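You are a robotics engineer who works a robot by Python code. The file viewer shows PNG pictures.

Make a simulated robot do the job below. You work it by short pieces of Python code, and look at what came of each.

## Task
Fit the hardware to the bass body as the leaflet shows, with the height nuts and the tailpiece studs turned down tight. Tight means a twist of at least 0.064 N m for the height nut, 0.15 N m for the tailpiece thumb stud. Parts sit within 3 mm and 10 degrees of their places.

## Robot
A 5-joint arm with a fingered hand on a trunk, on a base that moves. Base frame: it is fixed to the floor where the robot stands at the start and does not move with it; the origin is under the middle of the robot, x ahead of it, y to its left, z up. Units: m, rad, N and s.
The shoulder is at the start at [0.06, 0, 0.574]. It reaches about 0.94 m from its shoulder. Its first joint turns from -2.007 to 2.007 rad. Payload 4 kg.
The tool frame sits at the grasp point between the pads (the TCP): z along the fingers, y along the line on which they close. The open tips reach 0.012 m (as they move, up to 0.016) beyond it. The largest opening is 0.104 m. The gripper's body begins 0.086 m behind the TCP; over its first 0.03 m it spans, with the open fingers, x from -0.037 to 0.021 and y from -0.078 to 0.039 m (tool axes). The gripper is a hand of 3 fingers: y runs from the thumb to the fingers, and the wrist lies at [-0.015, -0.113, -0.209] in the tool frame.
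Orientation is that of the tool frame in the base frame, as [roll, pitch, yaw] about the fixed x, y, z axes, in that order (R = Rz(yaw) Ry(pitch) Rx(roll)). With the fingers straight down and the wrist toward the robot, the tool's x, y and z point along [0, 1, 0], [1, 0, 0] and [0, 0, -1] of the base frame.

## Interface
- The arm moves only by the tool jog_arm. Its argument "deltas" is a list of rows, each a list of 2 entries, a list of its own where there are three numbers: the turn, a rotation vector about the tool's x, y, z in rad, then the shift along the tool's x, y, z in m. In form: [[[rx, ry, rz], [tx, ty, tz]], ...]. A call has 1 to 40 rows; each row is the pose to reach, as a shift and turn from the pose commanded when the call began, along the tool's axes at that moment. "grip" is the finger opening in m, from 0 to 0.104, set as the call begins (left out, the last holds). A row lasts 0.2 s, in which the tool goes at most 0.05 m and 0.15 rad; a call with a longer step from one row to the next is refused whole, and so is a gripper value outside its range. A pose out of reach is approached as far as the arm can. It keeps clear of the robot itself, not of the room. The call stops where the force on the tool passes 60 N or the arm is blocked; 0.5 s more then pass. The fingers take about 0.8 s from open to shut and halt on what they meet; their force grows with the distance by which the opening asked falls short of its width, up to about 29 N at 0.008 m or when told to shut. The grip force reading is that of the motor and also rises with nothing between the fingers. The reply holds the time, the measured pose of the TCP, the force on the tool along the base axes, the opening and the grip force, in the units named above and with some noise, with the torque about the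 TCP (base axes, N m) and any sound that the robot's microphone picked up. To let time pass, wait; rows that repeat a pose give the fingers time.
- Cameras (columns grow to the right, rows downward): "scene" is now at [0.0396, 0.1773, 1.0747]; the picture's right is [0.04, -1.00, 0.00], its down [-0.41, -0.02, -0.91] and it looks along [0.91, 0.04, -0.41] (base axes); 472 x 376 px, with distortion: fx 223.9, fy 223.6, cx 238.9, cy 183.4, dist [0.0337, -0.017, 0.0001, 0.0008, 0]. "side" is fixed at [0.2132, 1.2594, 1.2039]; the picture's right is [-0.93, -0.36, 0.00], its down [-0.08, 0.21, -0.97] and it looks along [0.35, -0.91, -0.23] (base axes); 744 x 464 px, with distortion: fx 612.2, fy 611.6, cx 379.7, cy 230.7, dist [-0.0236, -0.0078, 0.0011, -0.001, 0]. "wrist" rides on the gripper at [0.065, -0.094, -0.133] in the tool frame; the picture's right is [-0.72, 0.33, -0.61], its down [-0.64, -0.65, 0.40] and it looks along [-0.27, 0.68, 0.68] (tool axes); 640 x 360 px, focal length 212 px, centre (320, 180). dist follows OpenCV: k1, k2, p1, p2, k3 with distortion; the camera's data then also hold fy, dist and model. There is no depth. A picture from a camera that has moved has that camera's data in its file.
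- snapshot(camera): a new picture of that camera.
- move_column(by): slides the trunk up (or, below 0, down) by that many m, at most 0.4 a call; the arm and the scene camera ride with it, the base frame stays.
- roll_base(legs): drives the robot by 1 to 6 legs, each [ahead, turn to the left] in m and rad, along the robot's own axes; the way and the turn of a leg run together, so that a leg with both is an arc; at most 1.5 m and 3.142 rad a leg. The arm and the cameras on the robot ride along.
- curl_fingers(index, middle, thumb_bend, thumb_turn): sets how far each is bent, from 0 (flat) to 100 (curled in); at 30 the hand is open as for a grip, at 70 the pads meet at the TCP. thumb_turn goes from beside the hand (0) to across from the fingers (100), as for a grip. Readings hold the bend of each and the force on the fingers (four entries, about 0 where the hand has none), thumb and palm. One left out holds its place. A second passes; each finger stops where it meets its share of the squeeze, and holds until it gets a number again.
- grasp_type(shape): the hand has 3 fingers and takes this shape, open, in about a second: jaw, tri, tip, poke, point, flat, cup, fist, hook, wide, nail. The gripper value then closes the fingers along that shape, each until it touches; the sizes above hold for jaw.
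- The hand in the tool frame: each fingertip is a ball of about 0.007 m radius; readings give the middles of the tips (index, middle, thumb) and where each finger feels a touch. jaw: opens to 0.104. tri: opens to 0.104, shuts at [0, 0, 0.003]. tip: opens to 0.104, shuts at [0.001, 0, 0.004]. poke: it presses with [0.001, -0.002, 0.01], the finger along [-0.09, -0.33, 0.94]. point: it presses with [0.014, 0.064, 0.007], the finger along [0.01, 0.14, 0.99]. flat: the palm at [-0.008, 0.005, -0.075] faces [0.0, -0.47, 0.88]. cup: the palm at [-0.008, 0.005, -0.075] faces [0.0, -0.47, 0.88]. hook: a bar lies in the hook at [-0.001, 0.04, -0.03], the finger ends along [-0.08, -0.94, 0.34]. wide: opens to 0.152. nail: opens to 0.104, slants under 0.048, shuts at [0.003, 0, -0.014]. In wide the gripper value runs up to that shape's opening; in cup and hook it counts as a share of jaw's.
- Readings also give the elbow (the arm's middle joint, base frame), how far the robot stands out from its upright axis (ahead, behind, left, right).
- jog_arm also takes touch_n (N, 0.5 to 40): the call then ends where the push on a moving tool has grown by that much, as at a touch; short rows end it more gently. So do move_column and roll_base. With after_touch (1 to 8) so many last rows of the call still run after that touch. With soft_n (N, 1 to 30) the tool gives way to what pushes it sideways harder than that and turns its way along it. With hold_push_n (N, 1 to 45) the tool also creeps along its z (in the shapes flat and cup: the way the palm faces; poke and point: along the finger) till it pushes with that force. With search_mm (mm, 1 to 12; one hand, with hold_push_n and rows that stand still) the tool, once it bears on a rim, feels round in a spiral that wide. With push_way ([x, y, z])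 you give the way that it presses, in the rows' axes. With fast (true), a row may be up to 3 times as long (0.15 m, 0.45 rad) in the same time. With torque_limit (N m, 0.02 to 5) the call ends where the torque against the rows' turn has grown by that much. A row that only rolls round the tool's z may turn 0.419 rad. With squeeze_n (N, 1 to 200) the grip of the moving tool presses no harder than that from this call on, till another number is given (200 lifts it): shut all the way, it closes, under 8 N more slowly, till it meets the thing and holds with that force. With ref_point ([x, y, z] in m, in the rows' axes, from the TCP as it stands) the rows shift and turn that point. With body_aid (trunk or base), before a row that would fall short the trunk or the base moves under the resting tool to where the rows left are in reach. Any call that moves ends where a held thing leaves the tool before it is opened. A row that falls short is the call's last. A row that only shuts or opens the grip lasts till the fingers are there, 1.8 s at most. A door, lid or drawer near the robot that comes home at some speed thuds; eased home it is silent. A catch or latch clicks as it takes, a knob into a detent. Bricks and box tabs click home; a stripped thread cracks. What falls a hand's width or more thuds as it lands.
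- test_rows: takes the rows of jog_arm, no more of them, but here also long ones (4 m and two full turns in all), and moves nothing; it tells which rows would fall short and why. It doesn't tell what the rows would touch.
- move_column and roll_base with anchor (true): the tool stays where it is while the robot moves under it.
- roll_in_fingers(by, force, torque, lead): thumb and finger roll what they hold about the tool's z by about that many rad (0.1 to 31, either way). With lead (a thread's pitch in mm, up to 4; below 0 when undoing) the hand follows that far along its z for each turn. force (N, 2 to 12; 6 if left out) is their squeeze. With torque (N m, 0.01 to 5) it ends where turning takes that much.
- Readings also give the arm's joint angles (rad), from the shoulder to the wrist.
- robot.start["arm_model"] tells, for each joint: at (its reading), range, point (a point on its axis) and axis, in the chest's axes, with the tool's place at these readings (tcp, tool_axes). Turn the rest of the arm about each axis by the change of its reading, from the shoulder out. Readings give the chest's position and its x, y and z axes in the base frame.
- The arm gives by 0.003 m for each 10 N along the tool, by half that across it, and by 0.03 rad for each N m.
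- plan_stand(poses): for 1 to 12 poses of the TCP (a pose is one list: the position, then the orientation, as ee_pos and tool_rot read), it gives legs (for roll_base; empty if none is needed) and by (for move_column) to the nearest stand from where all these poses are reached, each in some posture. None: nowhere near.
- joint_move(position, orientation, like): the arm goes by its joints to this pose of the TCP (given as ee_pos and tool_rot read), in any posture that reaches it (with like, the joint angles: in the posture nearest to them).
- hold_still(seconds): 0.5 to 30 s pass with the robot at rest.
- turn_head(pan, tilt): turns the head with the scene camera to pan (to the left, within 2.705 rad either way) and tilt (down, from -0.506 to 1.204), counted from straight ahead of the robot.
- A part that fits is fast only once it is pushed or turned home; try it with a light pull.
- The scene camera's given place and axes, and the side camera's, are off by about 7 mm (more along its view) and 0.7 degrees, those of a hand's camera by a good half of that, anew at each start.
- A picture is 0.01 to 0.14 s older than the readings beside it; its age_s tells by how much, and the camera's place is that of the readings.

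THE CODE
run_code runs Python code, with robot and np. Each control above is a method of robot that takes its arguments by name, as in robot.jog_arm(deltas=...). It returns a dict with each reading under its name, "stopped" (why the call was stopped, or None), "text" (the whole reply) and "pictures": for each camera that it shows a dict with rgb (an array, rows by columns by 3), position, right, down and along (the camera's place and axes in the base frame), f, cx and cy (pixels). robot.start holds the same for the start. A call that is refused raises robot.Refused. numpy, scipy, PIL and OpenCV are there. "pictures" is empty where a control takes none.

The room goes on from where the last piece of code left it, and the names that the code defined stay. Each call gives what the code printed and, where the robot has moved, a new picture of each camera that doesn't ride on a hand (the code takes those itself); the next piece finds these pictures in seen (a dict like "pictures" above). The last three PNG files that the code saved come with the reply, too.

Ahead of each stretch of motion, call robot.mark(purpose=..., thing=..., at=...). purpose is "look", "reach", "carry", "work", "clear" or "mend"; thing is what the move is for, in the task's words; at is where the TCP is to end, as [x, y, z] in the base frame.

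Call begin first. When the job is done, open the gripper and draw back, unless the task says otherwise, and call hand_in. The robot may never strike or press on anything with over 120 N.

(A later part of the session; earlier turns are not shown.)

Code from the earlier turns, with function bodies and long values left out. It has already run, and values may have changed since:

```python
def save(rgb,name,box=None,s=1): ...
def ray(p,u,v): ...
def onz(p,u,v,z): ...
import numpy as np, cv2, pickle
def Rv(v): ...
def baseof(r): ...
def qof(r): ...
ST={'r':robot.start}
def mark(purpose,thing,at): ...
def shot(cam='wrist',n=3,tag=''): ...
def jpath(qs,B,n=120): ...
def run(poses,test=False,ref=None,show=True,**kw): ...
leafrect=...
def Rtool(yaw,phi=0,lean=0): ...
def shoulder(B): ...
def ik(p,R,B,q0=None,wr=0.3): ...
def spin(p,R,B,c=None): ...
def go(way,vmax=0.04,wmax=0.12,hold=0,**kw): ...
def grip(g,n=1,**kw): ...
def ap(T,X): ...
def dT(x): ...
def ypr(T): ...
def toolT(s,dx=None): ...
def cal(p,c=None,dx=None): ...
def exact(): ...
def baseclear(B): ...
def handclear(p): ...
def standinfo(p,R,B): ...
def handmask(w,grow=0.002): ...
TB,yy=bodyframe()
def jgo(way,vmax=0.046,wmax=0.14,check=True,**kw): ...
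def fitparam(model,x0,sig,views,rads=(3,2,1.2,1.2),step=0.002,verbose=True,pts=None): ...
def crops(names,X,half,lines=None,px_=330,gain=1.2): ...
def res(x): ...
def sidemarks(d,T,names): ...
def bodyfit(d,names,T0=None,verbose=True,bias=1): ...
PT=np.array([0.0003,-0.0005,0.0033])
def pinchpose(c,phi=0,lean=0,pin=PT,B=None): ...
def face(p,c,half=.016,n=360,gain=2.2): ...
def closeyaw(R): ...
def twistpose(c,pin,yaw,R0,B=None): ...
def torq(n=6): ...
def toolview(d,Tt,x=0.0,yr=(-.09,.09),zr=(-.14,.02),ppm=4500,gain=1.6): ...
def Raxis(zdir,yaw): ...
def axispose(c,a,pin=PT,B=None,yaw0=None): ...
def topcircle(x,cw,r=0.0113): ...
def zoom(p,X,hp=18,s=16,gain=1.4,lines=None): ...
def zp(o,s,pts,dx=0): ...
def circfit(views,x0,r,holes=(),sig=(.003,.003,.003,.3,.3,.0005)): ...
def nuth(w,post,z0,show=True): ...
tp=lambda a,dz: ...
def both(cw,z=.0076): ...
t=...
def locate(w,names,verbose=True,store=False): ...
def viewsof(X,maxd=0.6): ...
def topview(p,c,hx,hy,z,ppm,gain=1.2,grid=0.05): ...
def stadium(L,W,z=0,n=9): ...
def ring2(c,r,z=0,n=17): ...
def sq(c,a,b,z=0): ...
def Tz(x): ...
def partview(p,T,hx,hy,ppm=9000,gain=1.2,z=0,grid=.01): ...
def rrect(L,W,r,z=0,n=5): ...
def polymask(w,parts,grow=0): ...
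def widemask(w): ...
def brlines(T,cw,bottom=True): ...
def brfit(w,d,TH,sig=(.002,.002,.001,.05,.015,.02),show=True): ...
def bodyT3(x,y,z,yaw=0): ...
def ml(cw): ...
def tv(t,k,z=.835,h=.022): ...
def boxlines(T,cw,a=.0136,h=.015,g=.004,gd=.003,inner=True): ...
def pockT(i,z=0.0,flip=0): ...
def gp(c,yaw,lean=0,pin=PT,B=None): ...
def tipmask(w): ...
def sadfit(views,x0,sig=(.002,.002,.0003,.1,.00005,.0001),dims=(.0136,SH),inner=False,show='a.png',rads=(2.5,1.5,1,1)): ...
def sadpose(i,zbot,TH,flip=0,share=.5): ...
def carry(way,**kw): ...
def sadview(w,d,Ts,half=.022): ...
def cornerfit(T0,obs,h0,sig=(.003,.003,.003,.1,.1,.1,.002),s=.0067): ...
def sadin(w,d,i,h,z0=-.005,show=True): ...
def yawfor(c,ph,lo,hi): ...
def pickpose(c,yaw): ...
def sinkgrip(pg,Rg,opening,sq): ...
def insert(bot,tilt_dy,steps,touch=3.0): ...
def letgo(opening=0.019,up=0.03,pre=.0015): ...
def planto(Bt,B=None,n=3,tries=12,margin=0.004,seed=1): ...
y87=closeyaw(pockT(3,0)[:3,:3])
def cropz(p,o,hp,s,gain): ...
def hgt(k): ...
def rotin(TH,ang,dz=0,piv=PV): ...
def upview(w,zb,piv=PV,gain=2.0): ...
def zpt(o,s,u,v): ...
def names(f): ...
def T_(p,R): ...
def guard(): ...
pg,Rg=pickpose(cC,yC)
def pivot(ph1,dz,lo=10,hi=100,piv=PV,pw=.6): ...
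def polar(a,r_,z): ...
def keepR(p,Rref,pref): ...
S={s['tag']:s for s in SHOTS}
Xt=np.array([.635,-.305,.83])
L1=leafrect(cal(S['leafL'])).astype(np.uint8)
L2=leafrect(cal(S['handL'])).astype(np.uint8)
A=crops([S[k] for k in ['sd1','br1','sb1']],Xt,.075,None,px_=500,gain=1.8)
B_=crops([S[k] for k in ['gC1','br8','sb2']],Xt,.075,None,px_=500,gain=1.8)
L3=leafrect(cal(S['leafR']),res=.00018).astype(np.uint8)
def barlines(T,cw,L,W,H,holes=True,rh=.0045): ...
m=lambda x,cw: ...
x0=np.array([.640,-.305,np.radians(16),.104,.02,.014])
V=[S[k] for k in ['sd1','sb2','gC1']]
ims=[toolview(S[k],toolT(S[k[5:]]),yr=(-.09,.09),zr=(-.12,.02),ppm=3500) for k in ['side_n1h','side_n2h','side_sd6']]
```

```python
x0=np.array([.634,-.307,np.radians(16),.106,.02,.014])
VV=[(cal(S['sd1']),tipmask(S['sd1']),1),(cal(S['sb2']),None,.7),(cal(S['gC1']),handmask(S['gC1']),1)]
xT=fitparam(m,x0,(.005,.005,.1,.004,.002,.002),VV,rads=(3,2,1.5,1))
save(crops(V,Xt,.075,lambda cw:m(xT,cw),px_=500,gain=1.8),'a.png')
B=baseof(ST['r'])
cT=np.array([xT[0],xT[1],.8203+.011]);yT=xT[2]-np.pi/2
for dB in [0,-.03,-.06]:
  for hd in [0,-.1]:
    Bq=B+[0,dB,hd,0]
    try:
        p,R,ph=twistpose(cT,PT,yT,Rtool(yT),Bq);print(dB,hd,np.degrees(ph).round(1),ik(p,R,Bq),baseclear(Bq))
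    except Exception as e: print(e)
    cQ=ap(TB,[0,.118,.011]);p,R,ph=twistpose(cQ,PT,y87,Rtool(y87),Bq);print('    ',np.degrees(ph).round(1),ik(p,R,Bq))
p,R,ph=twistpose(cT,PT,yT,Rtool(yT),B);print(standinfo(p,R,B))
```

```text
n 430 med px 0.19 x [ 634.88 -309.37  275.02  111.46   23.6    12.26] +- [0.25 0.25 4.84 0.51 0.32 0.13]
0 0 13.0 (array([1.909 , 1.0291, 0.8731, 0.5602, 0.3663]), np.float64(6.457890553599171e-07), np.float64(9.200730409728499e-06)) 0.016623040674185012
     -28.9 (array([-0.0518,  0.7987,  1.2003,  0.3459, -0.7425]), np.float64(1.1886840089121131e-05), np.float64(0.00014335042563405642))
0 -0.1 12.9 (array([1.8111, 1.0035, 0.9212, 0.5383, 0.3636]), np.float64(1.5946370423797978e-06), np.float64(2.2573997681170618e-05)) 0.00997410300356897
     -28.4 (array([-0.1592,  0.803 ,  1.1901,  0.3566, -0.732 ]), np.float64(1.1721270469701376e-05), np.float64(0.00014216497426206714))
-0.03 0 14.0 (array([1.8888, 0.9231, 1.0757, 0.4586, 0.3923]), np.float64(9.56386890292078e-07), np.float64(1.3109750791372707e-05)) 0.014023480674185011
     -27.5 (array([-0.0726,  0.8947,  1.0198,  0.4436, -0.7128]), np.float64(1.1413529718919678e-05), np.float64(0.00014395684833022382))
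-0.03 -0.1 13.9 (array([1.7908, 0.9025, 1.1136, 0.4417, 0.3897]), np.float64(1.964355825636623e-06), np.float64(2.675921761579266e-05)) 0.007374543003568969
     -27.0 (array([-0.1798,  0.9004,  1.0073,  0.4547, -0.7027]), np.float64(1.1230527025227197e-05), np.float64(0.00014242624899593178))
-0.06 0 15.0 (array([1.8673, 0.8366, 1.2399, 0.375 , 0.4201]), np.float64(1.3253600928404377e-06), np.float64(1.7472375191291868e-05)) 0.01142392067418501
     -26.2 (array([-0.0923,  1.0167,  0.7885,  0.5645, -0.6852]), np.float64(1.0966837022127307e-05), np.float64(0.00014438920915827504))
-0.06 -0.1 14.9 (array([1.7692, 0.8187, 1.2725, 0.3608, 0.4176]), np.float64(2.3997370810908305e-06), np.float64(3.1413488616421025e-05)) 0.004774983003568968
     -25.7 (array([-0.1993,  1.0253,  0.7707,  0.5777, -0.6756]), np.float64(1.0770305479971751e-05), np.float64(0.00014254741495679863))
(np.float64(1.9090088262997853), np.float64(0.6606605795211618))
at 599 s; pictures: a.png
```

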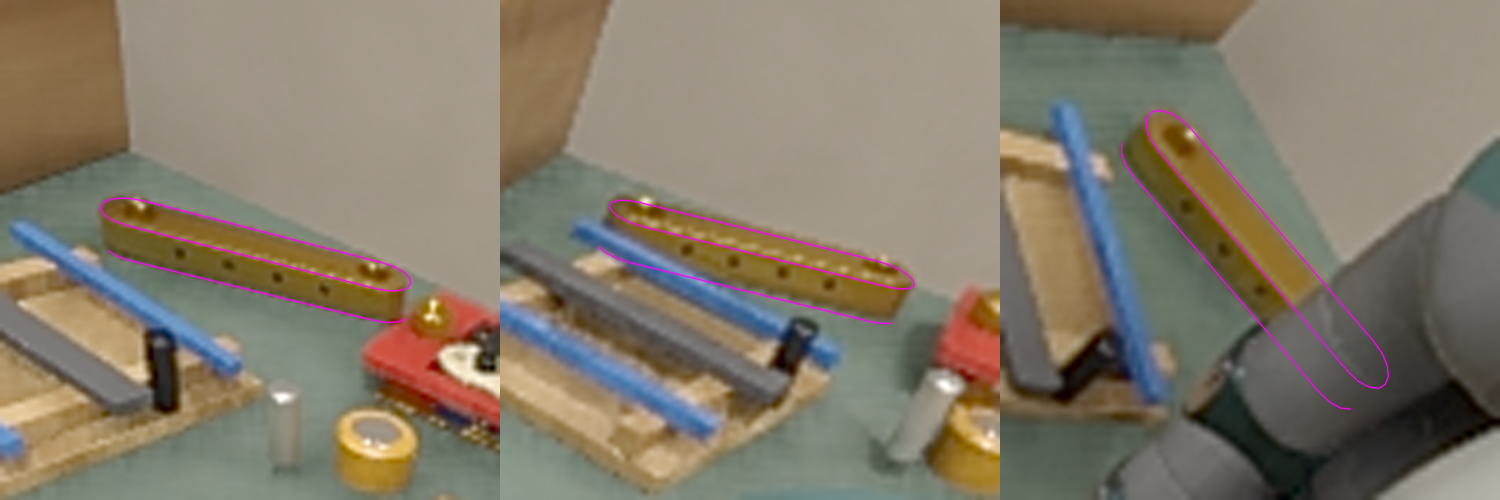

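```python
w_=cal(S['gC1'])
for uv in [(1190,328),(1279,303),(1205,335),(1279,322)]: print(onz(w_,uv[0]/2,uv[1]/2,0.0),onz(w_,uv[0]/2,uv[1]/2,0.08))
# wall corner line
d_=cal(S['gC1d'])
def planeray(p,u,v):
    r_=ray(p,u,v);return r_
a=ray(w_,750/2,0);b=ray(w_,692/2,88/2);c_=ray(d_,360,20);print(a,b,c_)
def isect(p1,d1,p2,d2):
    t=np.linalg.solve(np.c_[d1[:2],-d2[:2]],(p2-p1)[:2]);return p1[:2]+t[0]*d1[:2]
print(isect(np.array(w_['position']),np.array(a),np.array(d_['position']),np.array(c_)),isect(np.array(w_['position']),np.array(b),np.array(d_['position']),np.array(c_)))
print('table right edge',[onz(w_,u/2,v/2,.8203).round(3) for u,v in [(702,226),(762,300),(850,498),(890,560)]])
p0,R0=exact()
pg,Rg=gp(cT,yT)
t=run([(pg+[0,0,.1],Rg),(pg,Rg)],test=True);print(t if isinstance(t,str) else t.get('text') if isinstance(t,dict) else t)
```

```text
[11.2368 45.2207  0.    ] [10.4209 41.7756  0.08  ]
[ 3.0635 10.3588  0.    ] [2.8708 9.5719 0.08  ]
[ 9.3612 34.8915  0.    ] [ 8.6883 32.234   0.08  ]
[ 3.65   11.6423  0.    ] [ 3.4126 10.7575  0.08  ]
(array([0.5364, 0.0373, 1.0492]), array([ 0.5876, -0.7992, -0.1266])) (array([0.5364, 0.0373, 1.0492]), array([ 0.5649, -0.7747, -0.284 ])) (array([0.2125, 1.2555, 1.2027]), array([ 0.3787, -0.9205,  0.0966]))
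Traceback (most recent call last):
  File "code219", line 10, in <module>
    print(isect(np.array(w_['position']),np.array(a),np.array(d_['position']),np.array(c_)),isect(np.array(w_['position']),np.array(b),np.array(d_['position']),np.array(c_)))
          ~~~~~^^^^^^^^^^^^^^^^^^^^^^^^^^^^^^^^^^^^^^^^^^^^^^^^^^^^^^^^^^^^^^^^^^^^^^^^^^^^
  File "code219", line 9, in isect
    t=np.linalg.solve(np.c_[d1[:2],-d2[:2]],(p2-p1)[:2]);return p1[:2]+t[0]*d1[:2]
numpy.linalg.LinAlgError: Last 2 dimensions of the array must be square
at 599 s; pictures: none, as the robot has not moved
```

```python
print(isect(a[0],a[1],c_[0],c_[1]),isect(b[0],b[1],c_[0],c_[1]))
print('table right edge',[onz(w_,u/2,v/2,.8203).round(3) for u,v in [(702,226),(762,300),(850,498),(890,560)]])
p0,R0=exact()
pg,Rg=gp(cT,yT)
t=run([(pg+[0,0,.1],Rg),(pg,Rg)],test=True);print(t if isinstance(t,str) else t.get('text') if isinstance(t,dict) else t)
save(np.hstack([topview(cal(S['sb1']),np.array([.62,.2]),.17,.3,.8203,1500)]),'a.png')
print(viewsof(np.array([.66,.38,.82]))[:12])
```

```text
[ 0.939  -0.5103] [ 0.9433 -0.5206]
table right edge [array([ 0.722, -0.378,  0.82 ]), array([ 0.616, -0.401,  0.82 ]), array([ 0.406, -0.336,  0.82 ]), array([ 0.345, -0.337,  0.82 ])]
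   slant 13.0
2 would fall short: row 1, 2 (row 1: the arm can't take that pose from this posture; short by 1.135 m and 2.723 rad; another posture of the arm reaches the last pose; with body_aid the robot looks for a place from which the rows are in reach)
fingertips at the last pose, as now bent (base frame): [[0.633, -0.326, 0.833], [0.608, -0.311, 0.881], [0.624, -0.293, 0.834]]
would fall short: row 1, 2 (row 1: the arm can't take that pose from this posture; short by 1.135 m and 2.723 rad; another posture of the arm reaches the last pose; with body_aid the robot looks for a place from which the rows are in reach)
fingertips at the last pose, as now bent (base frame): [[0.633, -0.326, 0.833], [0.608, -0.311, 0.881], [0.624, -0.293, 0.834]]
[(np.float64(0.4), 81, 'n1c', 'wrist'), (np.float64(0.41), 82, 'n1d', 'wrist'), (np.float64(0.45), 80, 'n1b', 'wrist'), (np.float64(0.51), 29, 'cp2', 'wrist'), (np.float64(0.55), 83, 'n1e', 'wrist'), (np.float64(0.57), 78, 'n1a', 'wrist'), (np.float64(0.61), 113, 'n2c', 'wrist'), (np.float64(0.62), 27, 'cp1', 'wrist'), (np.float64(0.63), 16, 'bp4', 'wrist'), (np.float64(0.63), 17, 'bp5', 'wrist'), (np.float64(0.64), 112, 'n2b', 'wrist'), (np.float64(0.74), 14, 'bp3', 'wrist')]
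at 599 s; pictures: scene, side, a.png
```

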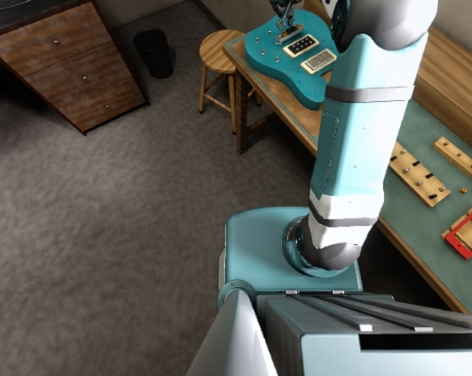

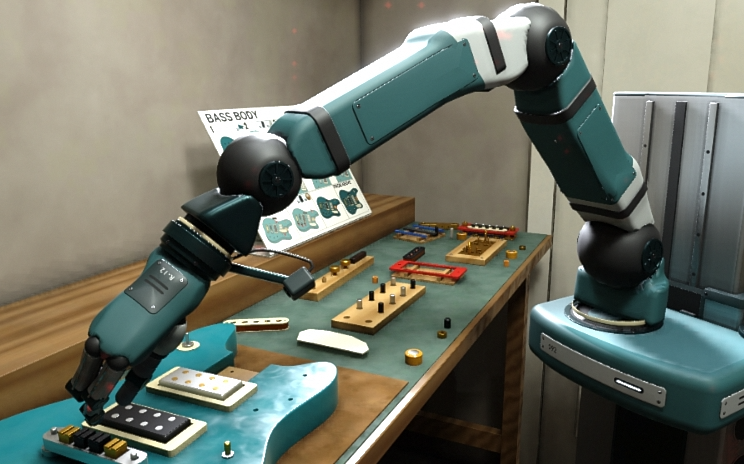

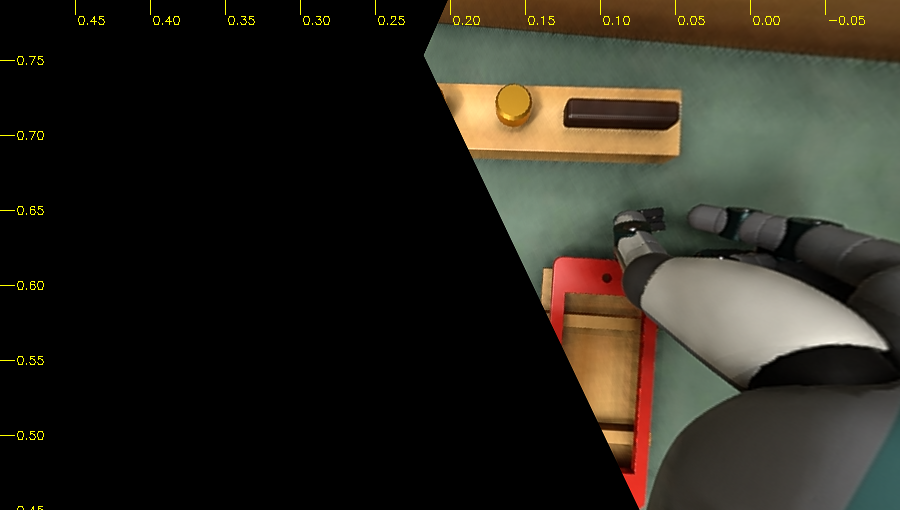

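```python
B=baseof(ST['r']);s2=shoulder(B)
hv=pg+np.r_[(s2-pg[:2])/np.linalg.norm(s2-pg[:2])*.03,.065]
def flat(p,ph):
    c=np.array(p);a=np.arctan2(*(c[:2]-s2)[::-1]);y=yawfor(c,np.radians(ph),a-1,a+1);return gp(c,y)
way=[flat(polar(35,.56,.945),-20),flat(polar(0,.50,.94),-5),flat(polar(-33,.56,.925),8),gp(hv,yT)]
qs=[qof(ST['r'])]+[ik(*spin(p,R,B)[:2],B)[0] for p,R in way]
pp=jpath(qs,B);print(np.array([p for p,R in pp[::8]]).round(3),min(handclear(p) for p,R in pp))
t=run(pp[5::6]+[pp[-1],(pg,Rg)],test=True)
save(topview(cal(S['n1a']),np.array([.62,.38]),.17,.25,.8203,1800),'a.png')
sc=shot('scene',3,'sc_t');save(topview(cal(sc),np.array([.62,.38]),.17,.25,.8203,1800),'b.png')
```

```text
Traceback (most recent call last):
  File "code221", line 4, in flat
    c=np.array(p);a=np.arctan2(*(c[:2]-s2)[::-1]);y=yawfor(c,np.radians(ph),a-1,a+1);return gp(c,y)
                                                    ~~~~~~^^^^^^^^^^^^^^^^^^^^^^^^^^
  File "code165", line 4, in yawfor
    def yawfor(c,ph,lo,hi): return brentq(lambda y:twistpose(c,PT,y,Rtool(y))[2]-ph,lo,hi)
                                   ~~~~~~^^^^^^^^^^^^^^^^^^^^^^^^^^^^^^^^^^^^^^^^^^^^^^^^^
  File "code165", line 4, in <lambda>
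    def yawfor(c,ph,lo,hi): return brentq(lambda y:twistpose(c,PT,y,Rtool(y))[2]-ph,lo,hi)
                                                   ~~~~~~~~~^^^^^^^^^^^^^^^^^
  File "code96", line 9, in twistpose
    ph=brentq(e,-1.2,1.2);R=Ra@Rv([0,ph,0]);return c-R@pin,R,ph
ValueError: f(a) and f(b) must have different signs
at 599 s; pictures: none, as the robot has not moved
```

```python
def flat(p,ph,lean=0):
    c=np.array(p);s_=shoulder(baseof(ST['r']));a=np.arctan2(*(c[:2]-s_)[::-1]);y=yawfor(c,np.radians(ph),a-.8,a+.8);return twistpose(c,PT,y,Rtool(y)@Rv([lean,0,0]))[:2]
way=[flat(polar(35,.56,.945),-20),flat(polar(0,.50,.94),-5),flat(polar(-33,.56,.925),8),gp(hv,yT)]
qs=[qof(ST['r'])]+[ik(*spin(p,R,B)[:2],B)[0] for p,R in way]
pp=jpath(qs,B);print(np.array([p for p,R in pp[::8]]).round(3),min(handclear(p) for p,R in pp))
t=run(pp[5::6]+[pp[-1],(pg,Rg)],test=True)
save(topview(cal(S['n1a']),np.array([.62,.38]),.17,.25,.8203,1800),'a.png')
sc=shot('scene',3,'sc_t');save(topview(cal(sc),np.array([.62,.38]),.17,.25,.8203,1800),'b.png')
```

```text
slant 12.9
[[ 0.603  0.888  0.933]
 [ 0.616  0.812  0.943]
 [ 0.631  0.732  0.947]
 [ 0.651  0.656  0.948]
 [ 0.674  0.571  0.947]
 [ 0.687  0.473  0.945]
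 [ 0.692  0.377  0.943]
 [ 0.692  0.286  0.943]
 [ 0.688  0.186  0.94 ]
 [ 0.674  0.09   0.933]
 [ 0.658  0.016  0.927]
 [ 0.644 -0.052  0.922]
 [ 0.63  -0.122  0.92 ]
 [ 0.618 -0.188  0.917]
 [ 0.612 -0.247  0.911]] 0.01643212013217639
22 every row is in reach
fingertips at the last pose, as now bent (base frame): [[0.633, -0.326, 0.833], [0.608, -0.311, 0.881], [0.624, -0.293, 0.834]]
at 599 s; pictures: scene, side, a.png, b.png
```

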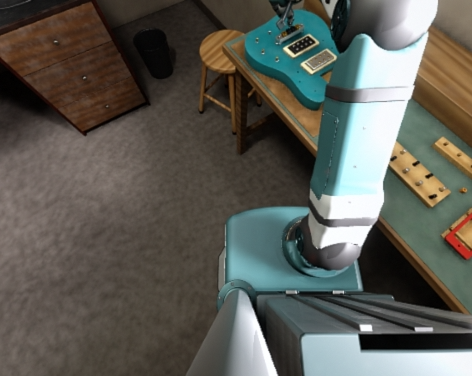

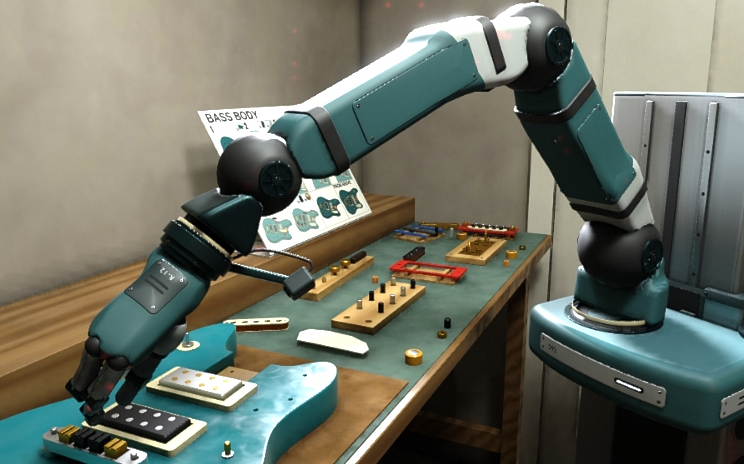

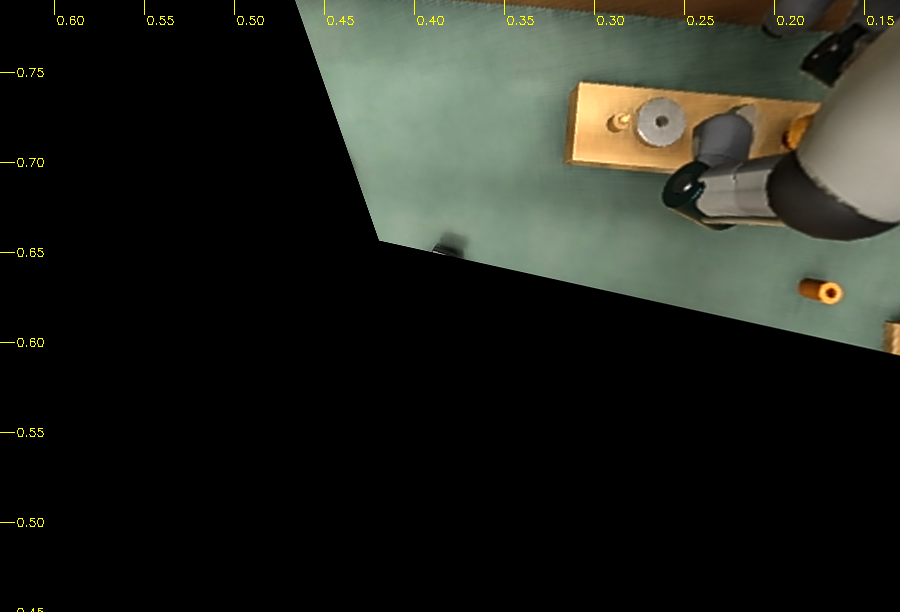

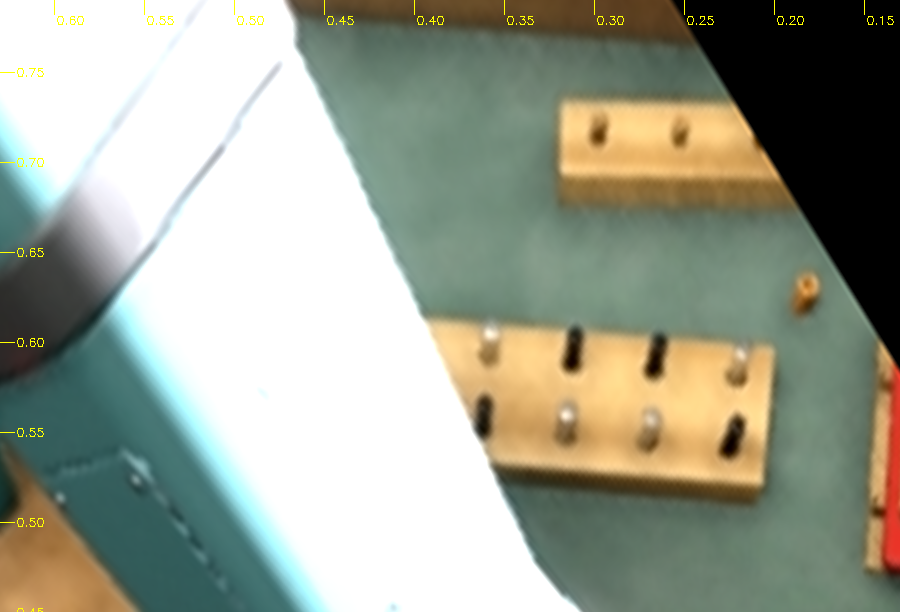

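```python
mark('reach','tailpiece',pg)
r=jgo(way,grip=.04)
w=shot('wrist',3,'t1');sc=shot('scene',3,'sc_t2')
save(w['rgb'],'a.png',s=2)
save(topview(cal(sc),np.array([.62,.42]),.17,.25,.8203,1800),'b.png')
```

```text
path clear 0.016 min z 0.903
t 605.4 F [-0.1, -0.1, 0.2] T [0.0, 0.0, 0.01] gap 0.0393 gf 0.1 ff [0.1, 0.1, 0.0, 0.1, 0.1] q [1.918 0.827 1.045 0.593 0.36 ] B [0.1545 0.2906 0.9033 0.972 ]
   at [ 0.611  -0.2851  0.9038] err mm [-5.2242  0.9796  1.2281] deg [ 0.1096  0.2122 -0.1911]
at 605 s; pictures: scene, side, a.png, b.png
```

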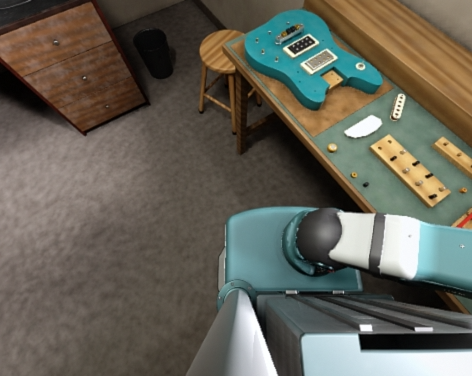

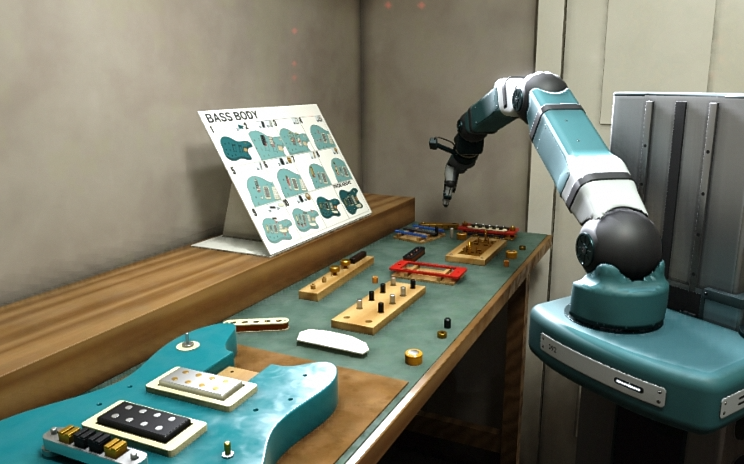

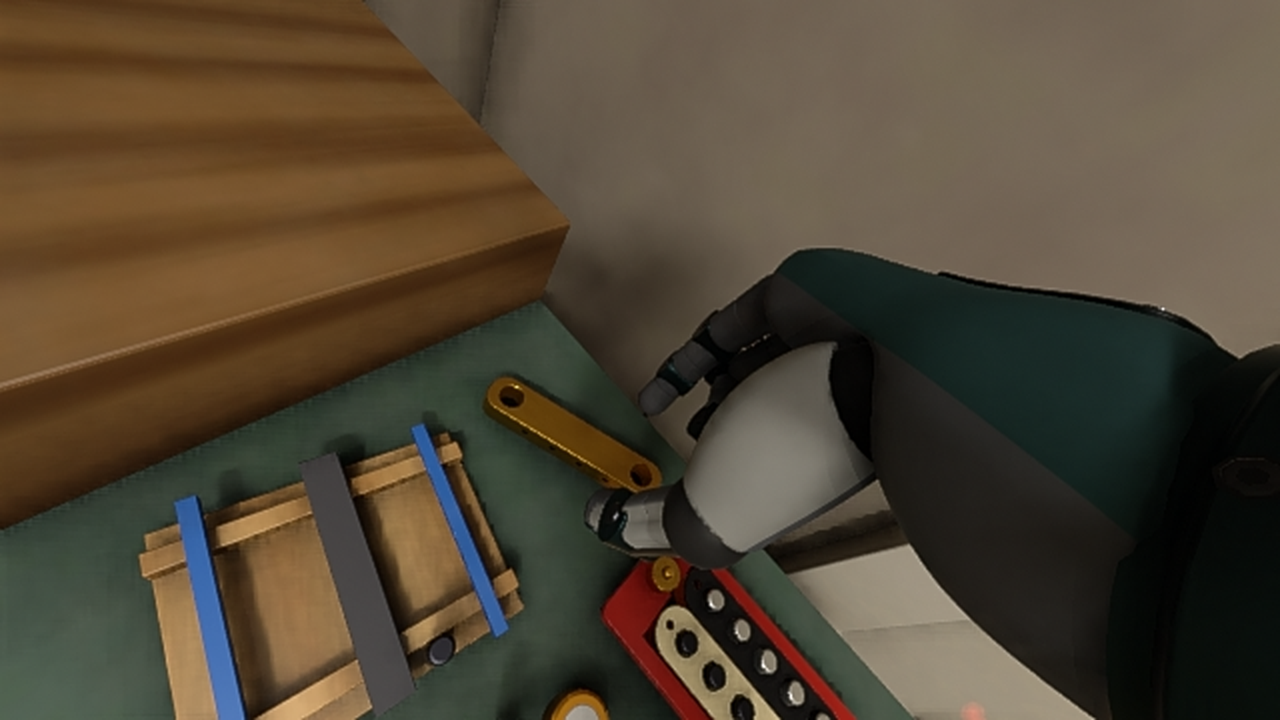

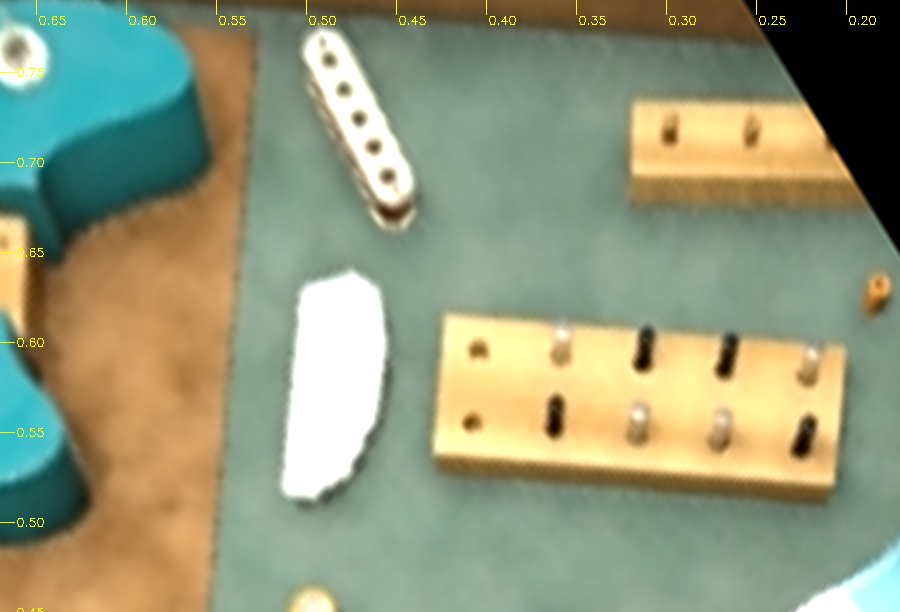

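```python
m2=lambda x,cw:barlines(Tz([x[0],x[1],.8203,x[2]]),cw,x[3],x[4],x[5],True,rh=x[6])
VV=[(cal(S['sd1']),tipmask(S['sd1']),.6),(cal(w),tipmask(w),1),(cal(S['gC1']),handmask(S['gC1']),.6)]
xT=fitparam(m2,np.r_[xT[:6],.006],(.004,.004,.1,.004,.002,.002,.002),VV,rads=(3,2,1.5,1))
save(crops([w],np.r_[xT[:2],.83],.065,lambda cw:m2(xT,cw),px_=1100,gain=1.8),'a.png')
print(np.degrees(xT[2]))
```

```text
n 495 med px 0.13 x [ 635.42 -310.31  272.07  111.49   22.85   11.6     6.52] +- [0.15 0.1  1.96 0.46 0.13 0.13 0.12]
15.588504665606406
at 605 s; pictures: a.png
```

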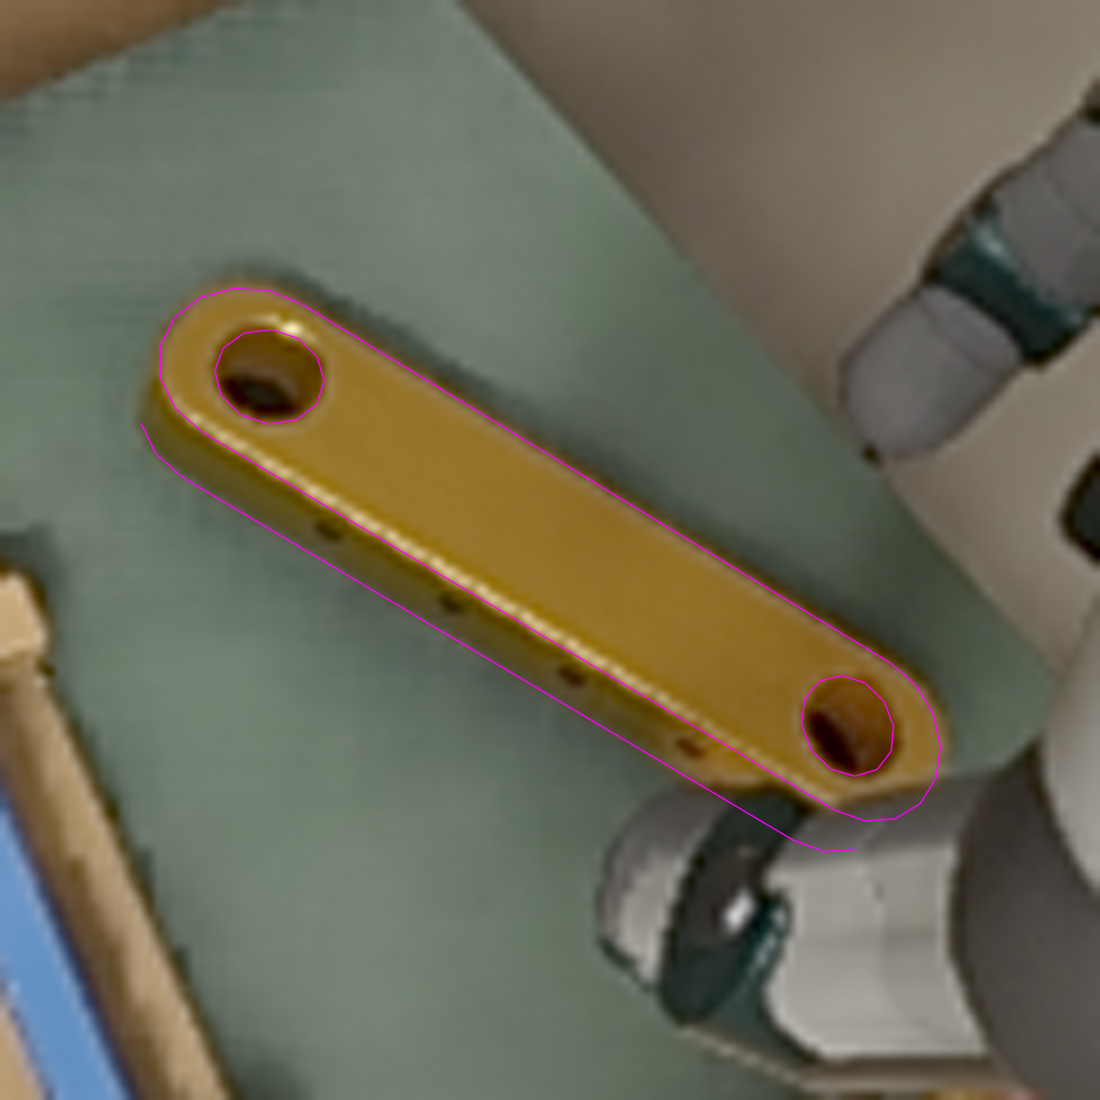

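```python
LT,WT,HT=.1117,.0228,.012
cT=np.array([xT[0],xT[1],.8203+.0099]);yT=xT[2]-np.pi/2
pg,Rg=gp(cT,yT)
ph_=pg+[0,0,.022]
p0,R0=exact()
mark('reach','tailpiece',pg)
r=go([(np.r_[p0[:2]*.25+ph_[:2]*.75,ph_[2]+.02],Rg),(ph_,Rg)],vmax=.03,grip=.036)
w2=shot('wrist',3,'t2')
m3=lambda x,cw:barlines(Tz([x[0],x[1],x[3],x[2]]),cw,LT,WT,HT,True,rh=.0065)
x3=fitparam(m3,np.r_[xT[:3],.8203],(.003,.003,.05,.0003),[(cal(w2),tipmask(w2),1)],rads=(2,1.5,1))
save(crops([w2],np.r_[xT[:2],.83],.065,lambda cw:m3(x3,cw),px_=1000,gain=1.8),'a.png')
```

```text
slant 13.1
t 606.7 F [-0.4, -0.2, 0.9] T [0.01, -0.03, -0.03] gap 0.036 gf 0.0 ff [0.1, 0.0, 0.0, 0.1, 0.0] q [1.908 1.018 0.836 0.607 0.368] B [0.1546 0.2904 0.9033 0.972 ]
   at [ 0.6365 -0.3116  0.855 ] err mm [ 1.9606 -0.5105 -0.3744] deg [-0.1151 -0.0048  0.112 ]
   n 112 med px 0.23 x [ 635.16 -309.81  264.27  820.06] +- [0.14 0.16 2.83 0.28]
at 607 s; pictures: scene, side, a.png
```

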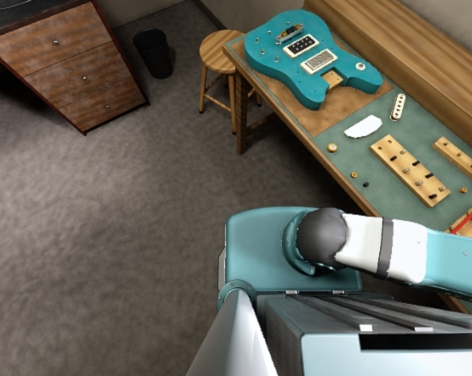

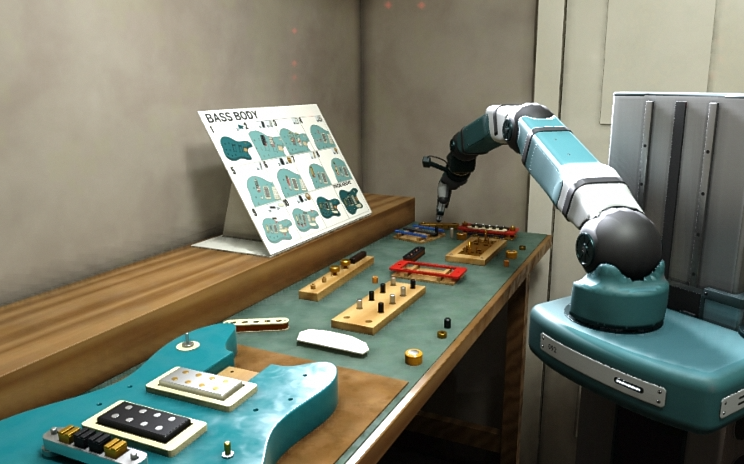

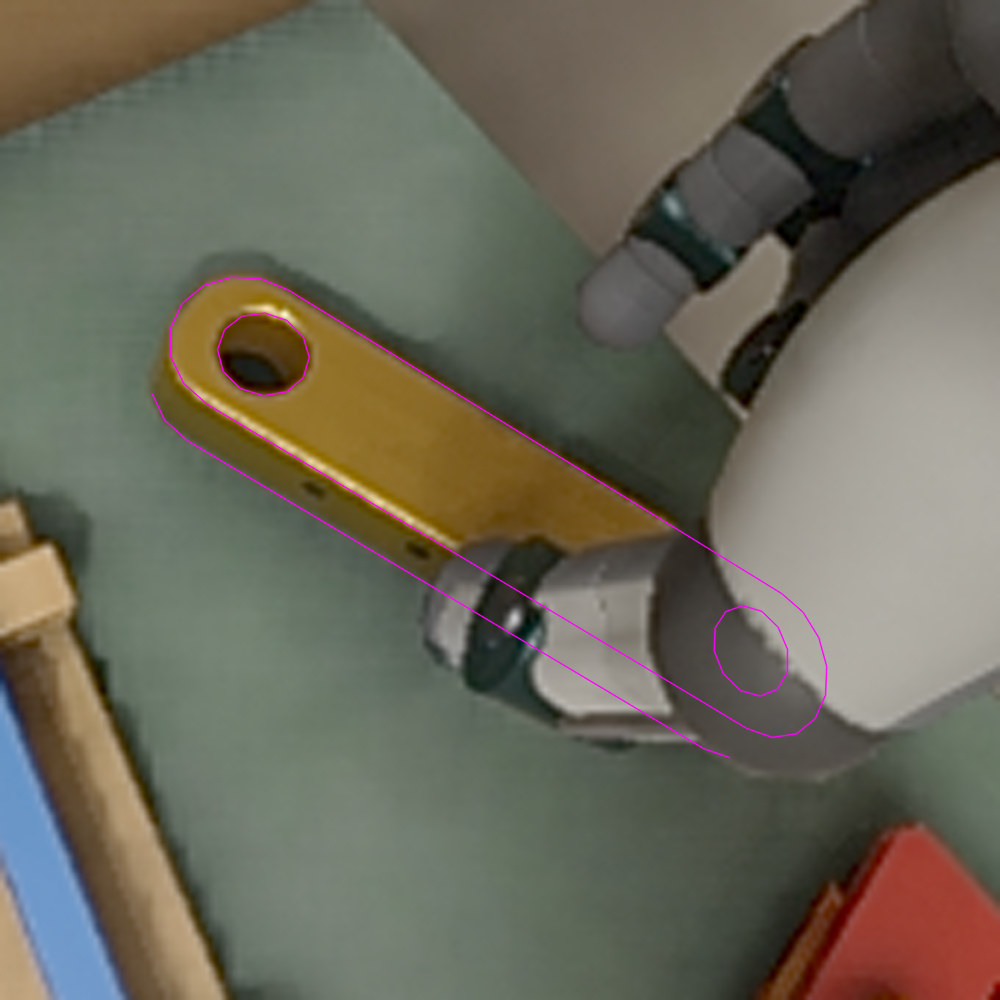

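```python
cT=np.array([.6353,-.3100,.8203+.0096]);yT=np.radians(15.4-90)
pg,Rg=gp(cT,yT)
p0,R0=exact()
r=run([(p0+(pg-p0)*[min(1,2*k),min(1,2*k),k],Rg) for k in [.25,.55,.8,.93,1]],ref=(p0,R0),grip=.033)
p1,R1=exact();print((p1+R1@PT-cT)*1e3)
if r['contact_force'][2]<4:
    r=grip(0,n=3,squeeze_n=8)
p1,R1=exact();print((p1+R1@PT-cT)*1e3)
w=shot('wrist',3,'t3')
x3=fitparam(m3,x3,(.003,.003,.05,.0003),[(cal(w),tipmask(w),1)],rads=(2,1.5,1))
save(crops([w],np.r_[xT[:2],.83],.065,lambda cw:m3(x3,cw),px_=1000,gain=1.8),'a.png')
```

```text
slant 13.3
t 608.2 F [0.7, 0.0, -0.4] T [-0.05, 0.0, 0.0] gap 0.035 gf 0.1 ff [0.1, 0.0, 0.0, 0.1, 0.0] q [1.911 1.033 0.867 0.562 0.379] B [0.1545 0.2904 0.9033 0.972 ]
   err mm [-1.5202  0.161   0.1573] rot deg [ 0.1176 -0.0941 -0.3674]
[-0.9037 -0.3921  0.2911]
t 609.9 F [-1.4, 0.4, 0.1] T [-0.05, -0.03, 0.01] gap 0.0205 gf 7.8 ff [6.3, 0.1, 0.0, 0.0, 6.8] q [1.911 1.033 0.869 0.56  0.379] B [0.1546 0.2904 0.9033 0.9719]
   >> mean force: [-0.06, 0.11, -0.02] | touch: [[0.0004, 0.0098, 0.0025], -, [0.0004, -0.0119, 0.0022]]
   tips [[-0.0004, 0.0133, 0.0027], [-0.009, -0.0038, -0.0521], [0.0004, -0.019, 0.0018]] ff [6.3, 0.1, 0.0, 0.0, 6.8, 0.0]
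[-0.8673 -0.2823 -0.0871]
   n 101 med px 0.18 x [ 635.2  -310.26  267.58  819.87] +- [0.15 0.19 3.47 0.27]
at 610 s; pictures: scene, side, a.png
```

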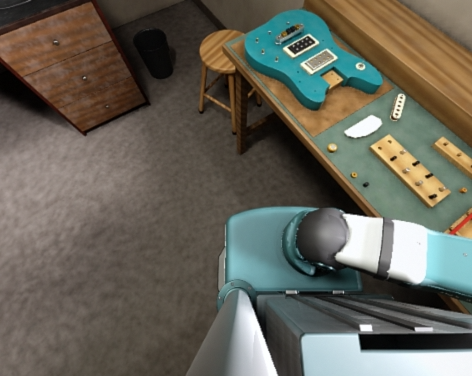

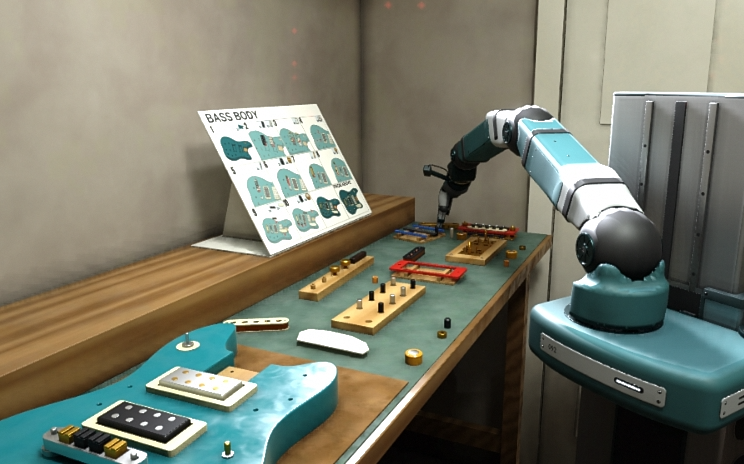

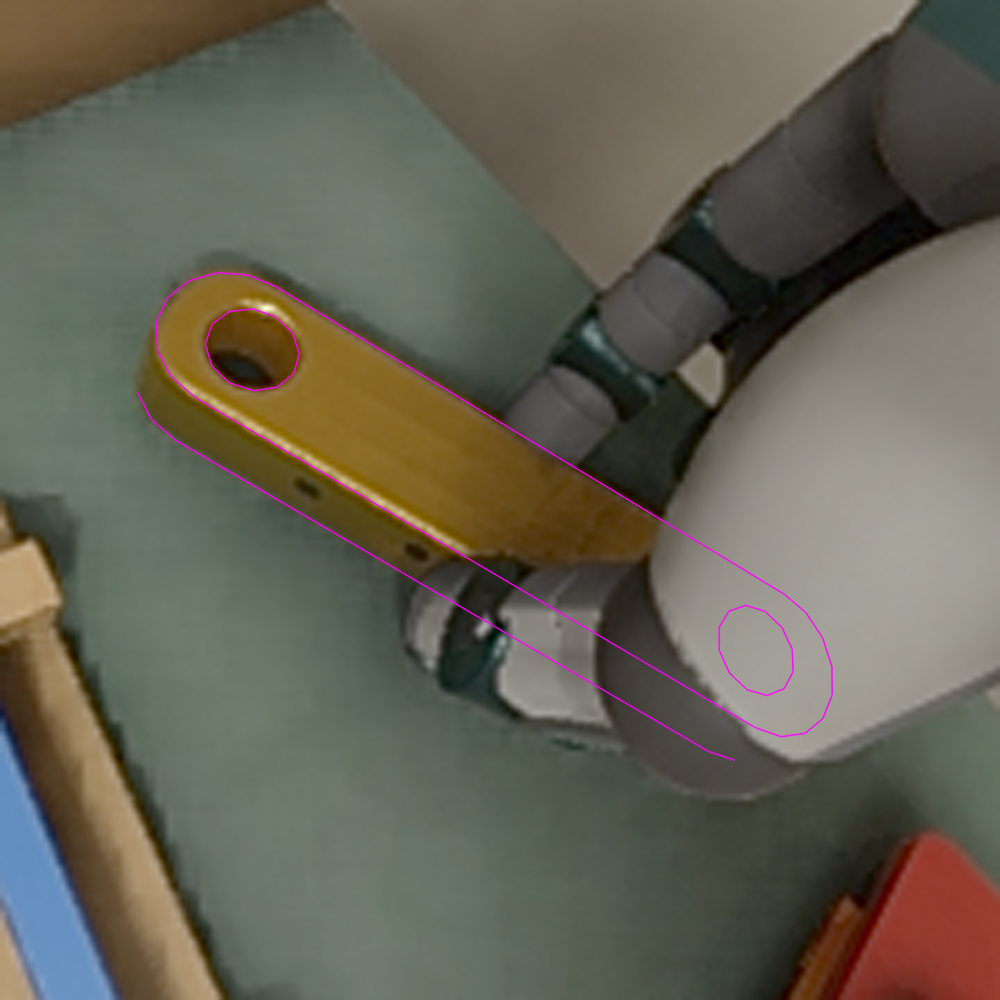

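```python
p0,R0=exact()
r=run([(p0-[0,0,z],R0) for z in [.0005,.0015,.0024,.0027,.0027]],ref=(p0,R0),squeeze_n=2)
p1,R1=exact();print((p1+R1@PT-cT)*1e3)
r=grip(0,n=2,squeeze_n=9)
p1,R1=exact();print((p1+R1@PT-cT)*1e3)
w=shot('wrist',3,'t4')
x3=fitparam(m3,x3,(.003,.003,.05,.0003),[(cal(w),tipmask(w),1)],rads=(2,1.5,1))
THt=np.linalg.inv(toolT(w))@Tz([x3[0],x3[1],x3[3],x3[2]]);print(THt.round(4))
mark('carry','tailpiece',ap(TB,[0,.118,.012]))
r=run([(p1+[0,0,z],R1) for z in [.002,.007,.015,.025,.033,.037,.037,.037]],ref=(p1,R1))
w=shot('wrist',3,'t5')
def barfit(w,TH,d=None,sig=(.002,.002,.002,.05,.3,.03),show='a.png',extra=None):
    Th=toolT(w)@TH;Pv=Tz([0,0,.008,0])
    mm=lambda x,cw:barlines(Th@Pv@dT(x)@np.linalg.inv(Pv),cw,LT,WT,HT,True,rh=.0065)
    V=[(cal(w),tipmask(w),1)]+([(cal(d),None,.7)] if d is not None else [])
    x=fitparam(mm,np.zeros(6),sig,V,rads=(3,2,1.5,1))
    Tn=Th@Pv@dT(x)@np.linalg.inv(Pv)
    if show: save(crops([w]+([d] if d is not None else []),Tn[:3,3],.065,lambda cw:mm(x,cw)+(extra(cw) if extra else []),px_=780,gain=1.6),show)
    print('   ypr',ypr(Tn).round(1));return np.linalg.inv(toolT(w))@Tn,Tn
THt2,Tn=barfit(w,THt)
```

```text
t 611.2 F [0.6, 0.0, 2.1] T [0.01, 0.03, 0.0] gap 0.0188 gf 2.4 ff [1.6, 0.0, 0.0, 0.1, 2.6] q [1.911 1.035 0.869 0.559 0.379] B [0.1544 0.2906 0.9032 0.972 ]
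   >> touch: [[-0.0003, 0.0105, 0.0039], -, [-0.0017, -0.0142, 0.0053]]
   err mm [ 0.1558 -0.6539  2.8475] rot deg [-0.0255 -0.0142 -0.0415]
[-0.3546 -0.8397 -0.7978]
t 612.0 F [-1.1, 0.4, 1.7] T [-0.04, 0.0, -0.02] gap 0.0184 gf 9.0 ff [7.8, 0.0, 0.0, 0.0, 9.0] q [1.911 1.033 0.871 0.559 0.379] B [0.1544 0.2906 0.9032 0.972 ]
   >> mean force: [-0.31, 0.31, 2.23] | touch: [[0.0009, 0.0108, 0.0041], -, [0.0, -0.0125, 0.0036]]
   tips [[0.0015, 0.0152, 0.0039], [-0.0082, -0.0027, -0.056], [-0.0004, -0.017, 0.0032]] ff [7.8, 0.0, 0.0, 0.0, 9.0, 0.0]
[-0.7066 -0.6738 -0.8362]
   n 102 med px 0.16 x [ 635.83 -311.06  267.24  819.75] +- [0.16 0.19 3.42 0.27]
[[ 0.9726 -0.0051  0.2324 -0.0008]
 [-0.0046 -1.     -0.0024  0.0002]
 [ 0.2324  0.0013 -0.9726  0.0126]
 [ 0.      0.      0.      1.    ]]
t 614.0 F [-0.2, 0.6, -1.2] T [-0.01, -0.01, 0.0] gap 0.0172 gf 9.0 ff [7.6, 0.0, 0.0, 0.0, 7.5] q [1.911 0.997 0.841 0.623 0.379] B [0.1547 0.2903 0.9033 0.972 ]
   >> mean force: [-0.05, -0.04, -1.86] | touch: [[0.0006, 0.0098, 0.0038], -, [0.0001, -0.0117, 0.003]]
   err mm [-0.103   0.5389 -2.4025] rot deg [-0.057   0.0143 -0.014 ]
   n 100 med px 0.14 x [ 0.18 -0.96 -1.59  4.44  4.94 31.95] +- [ 0.17  0.54  0.87  8.86 21.82 14.26]
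   ypr [17.2  0.3  0.2]
at 614 s; pictures: scene, side, a.png
```

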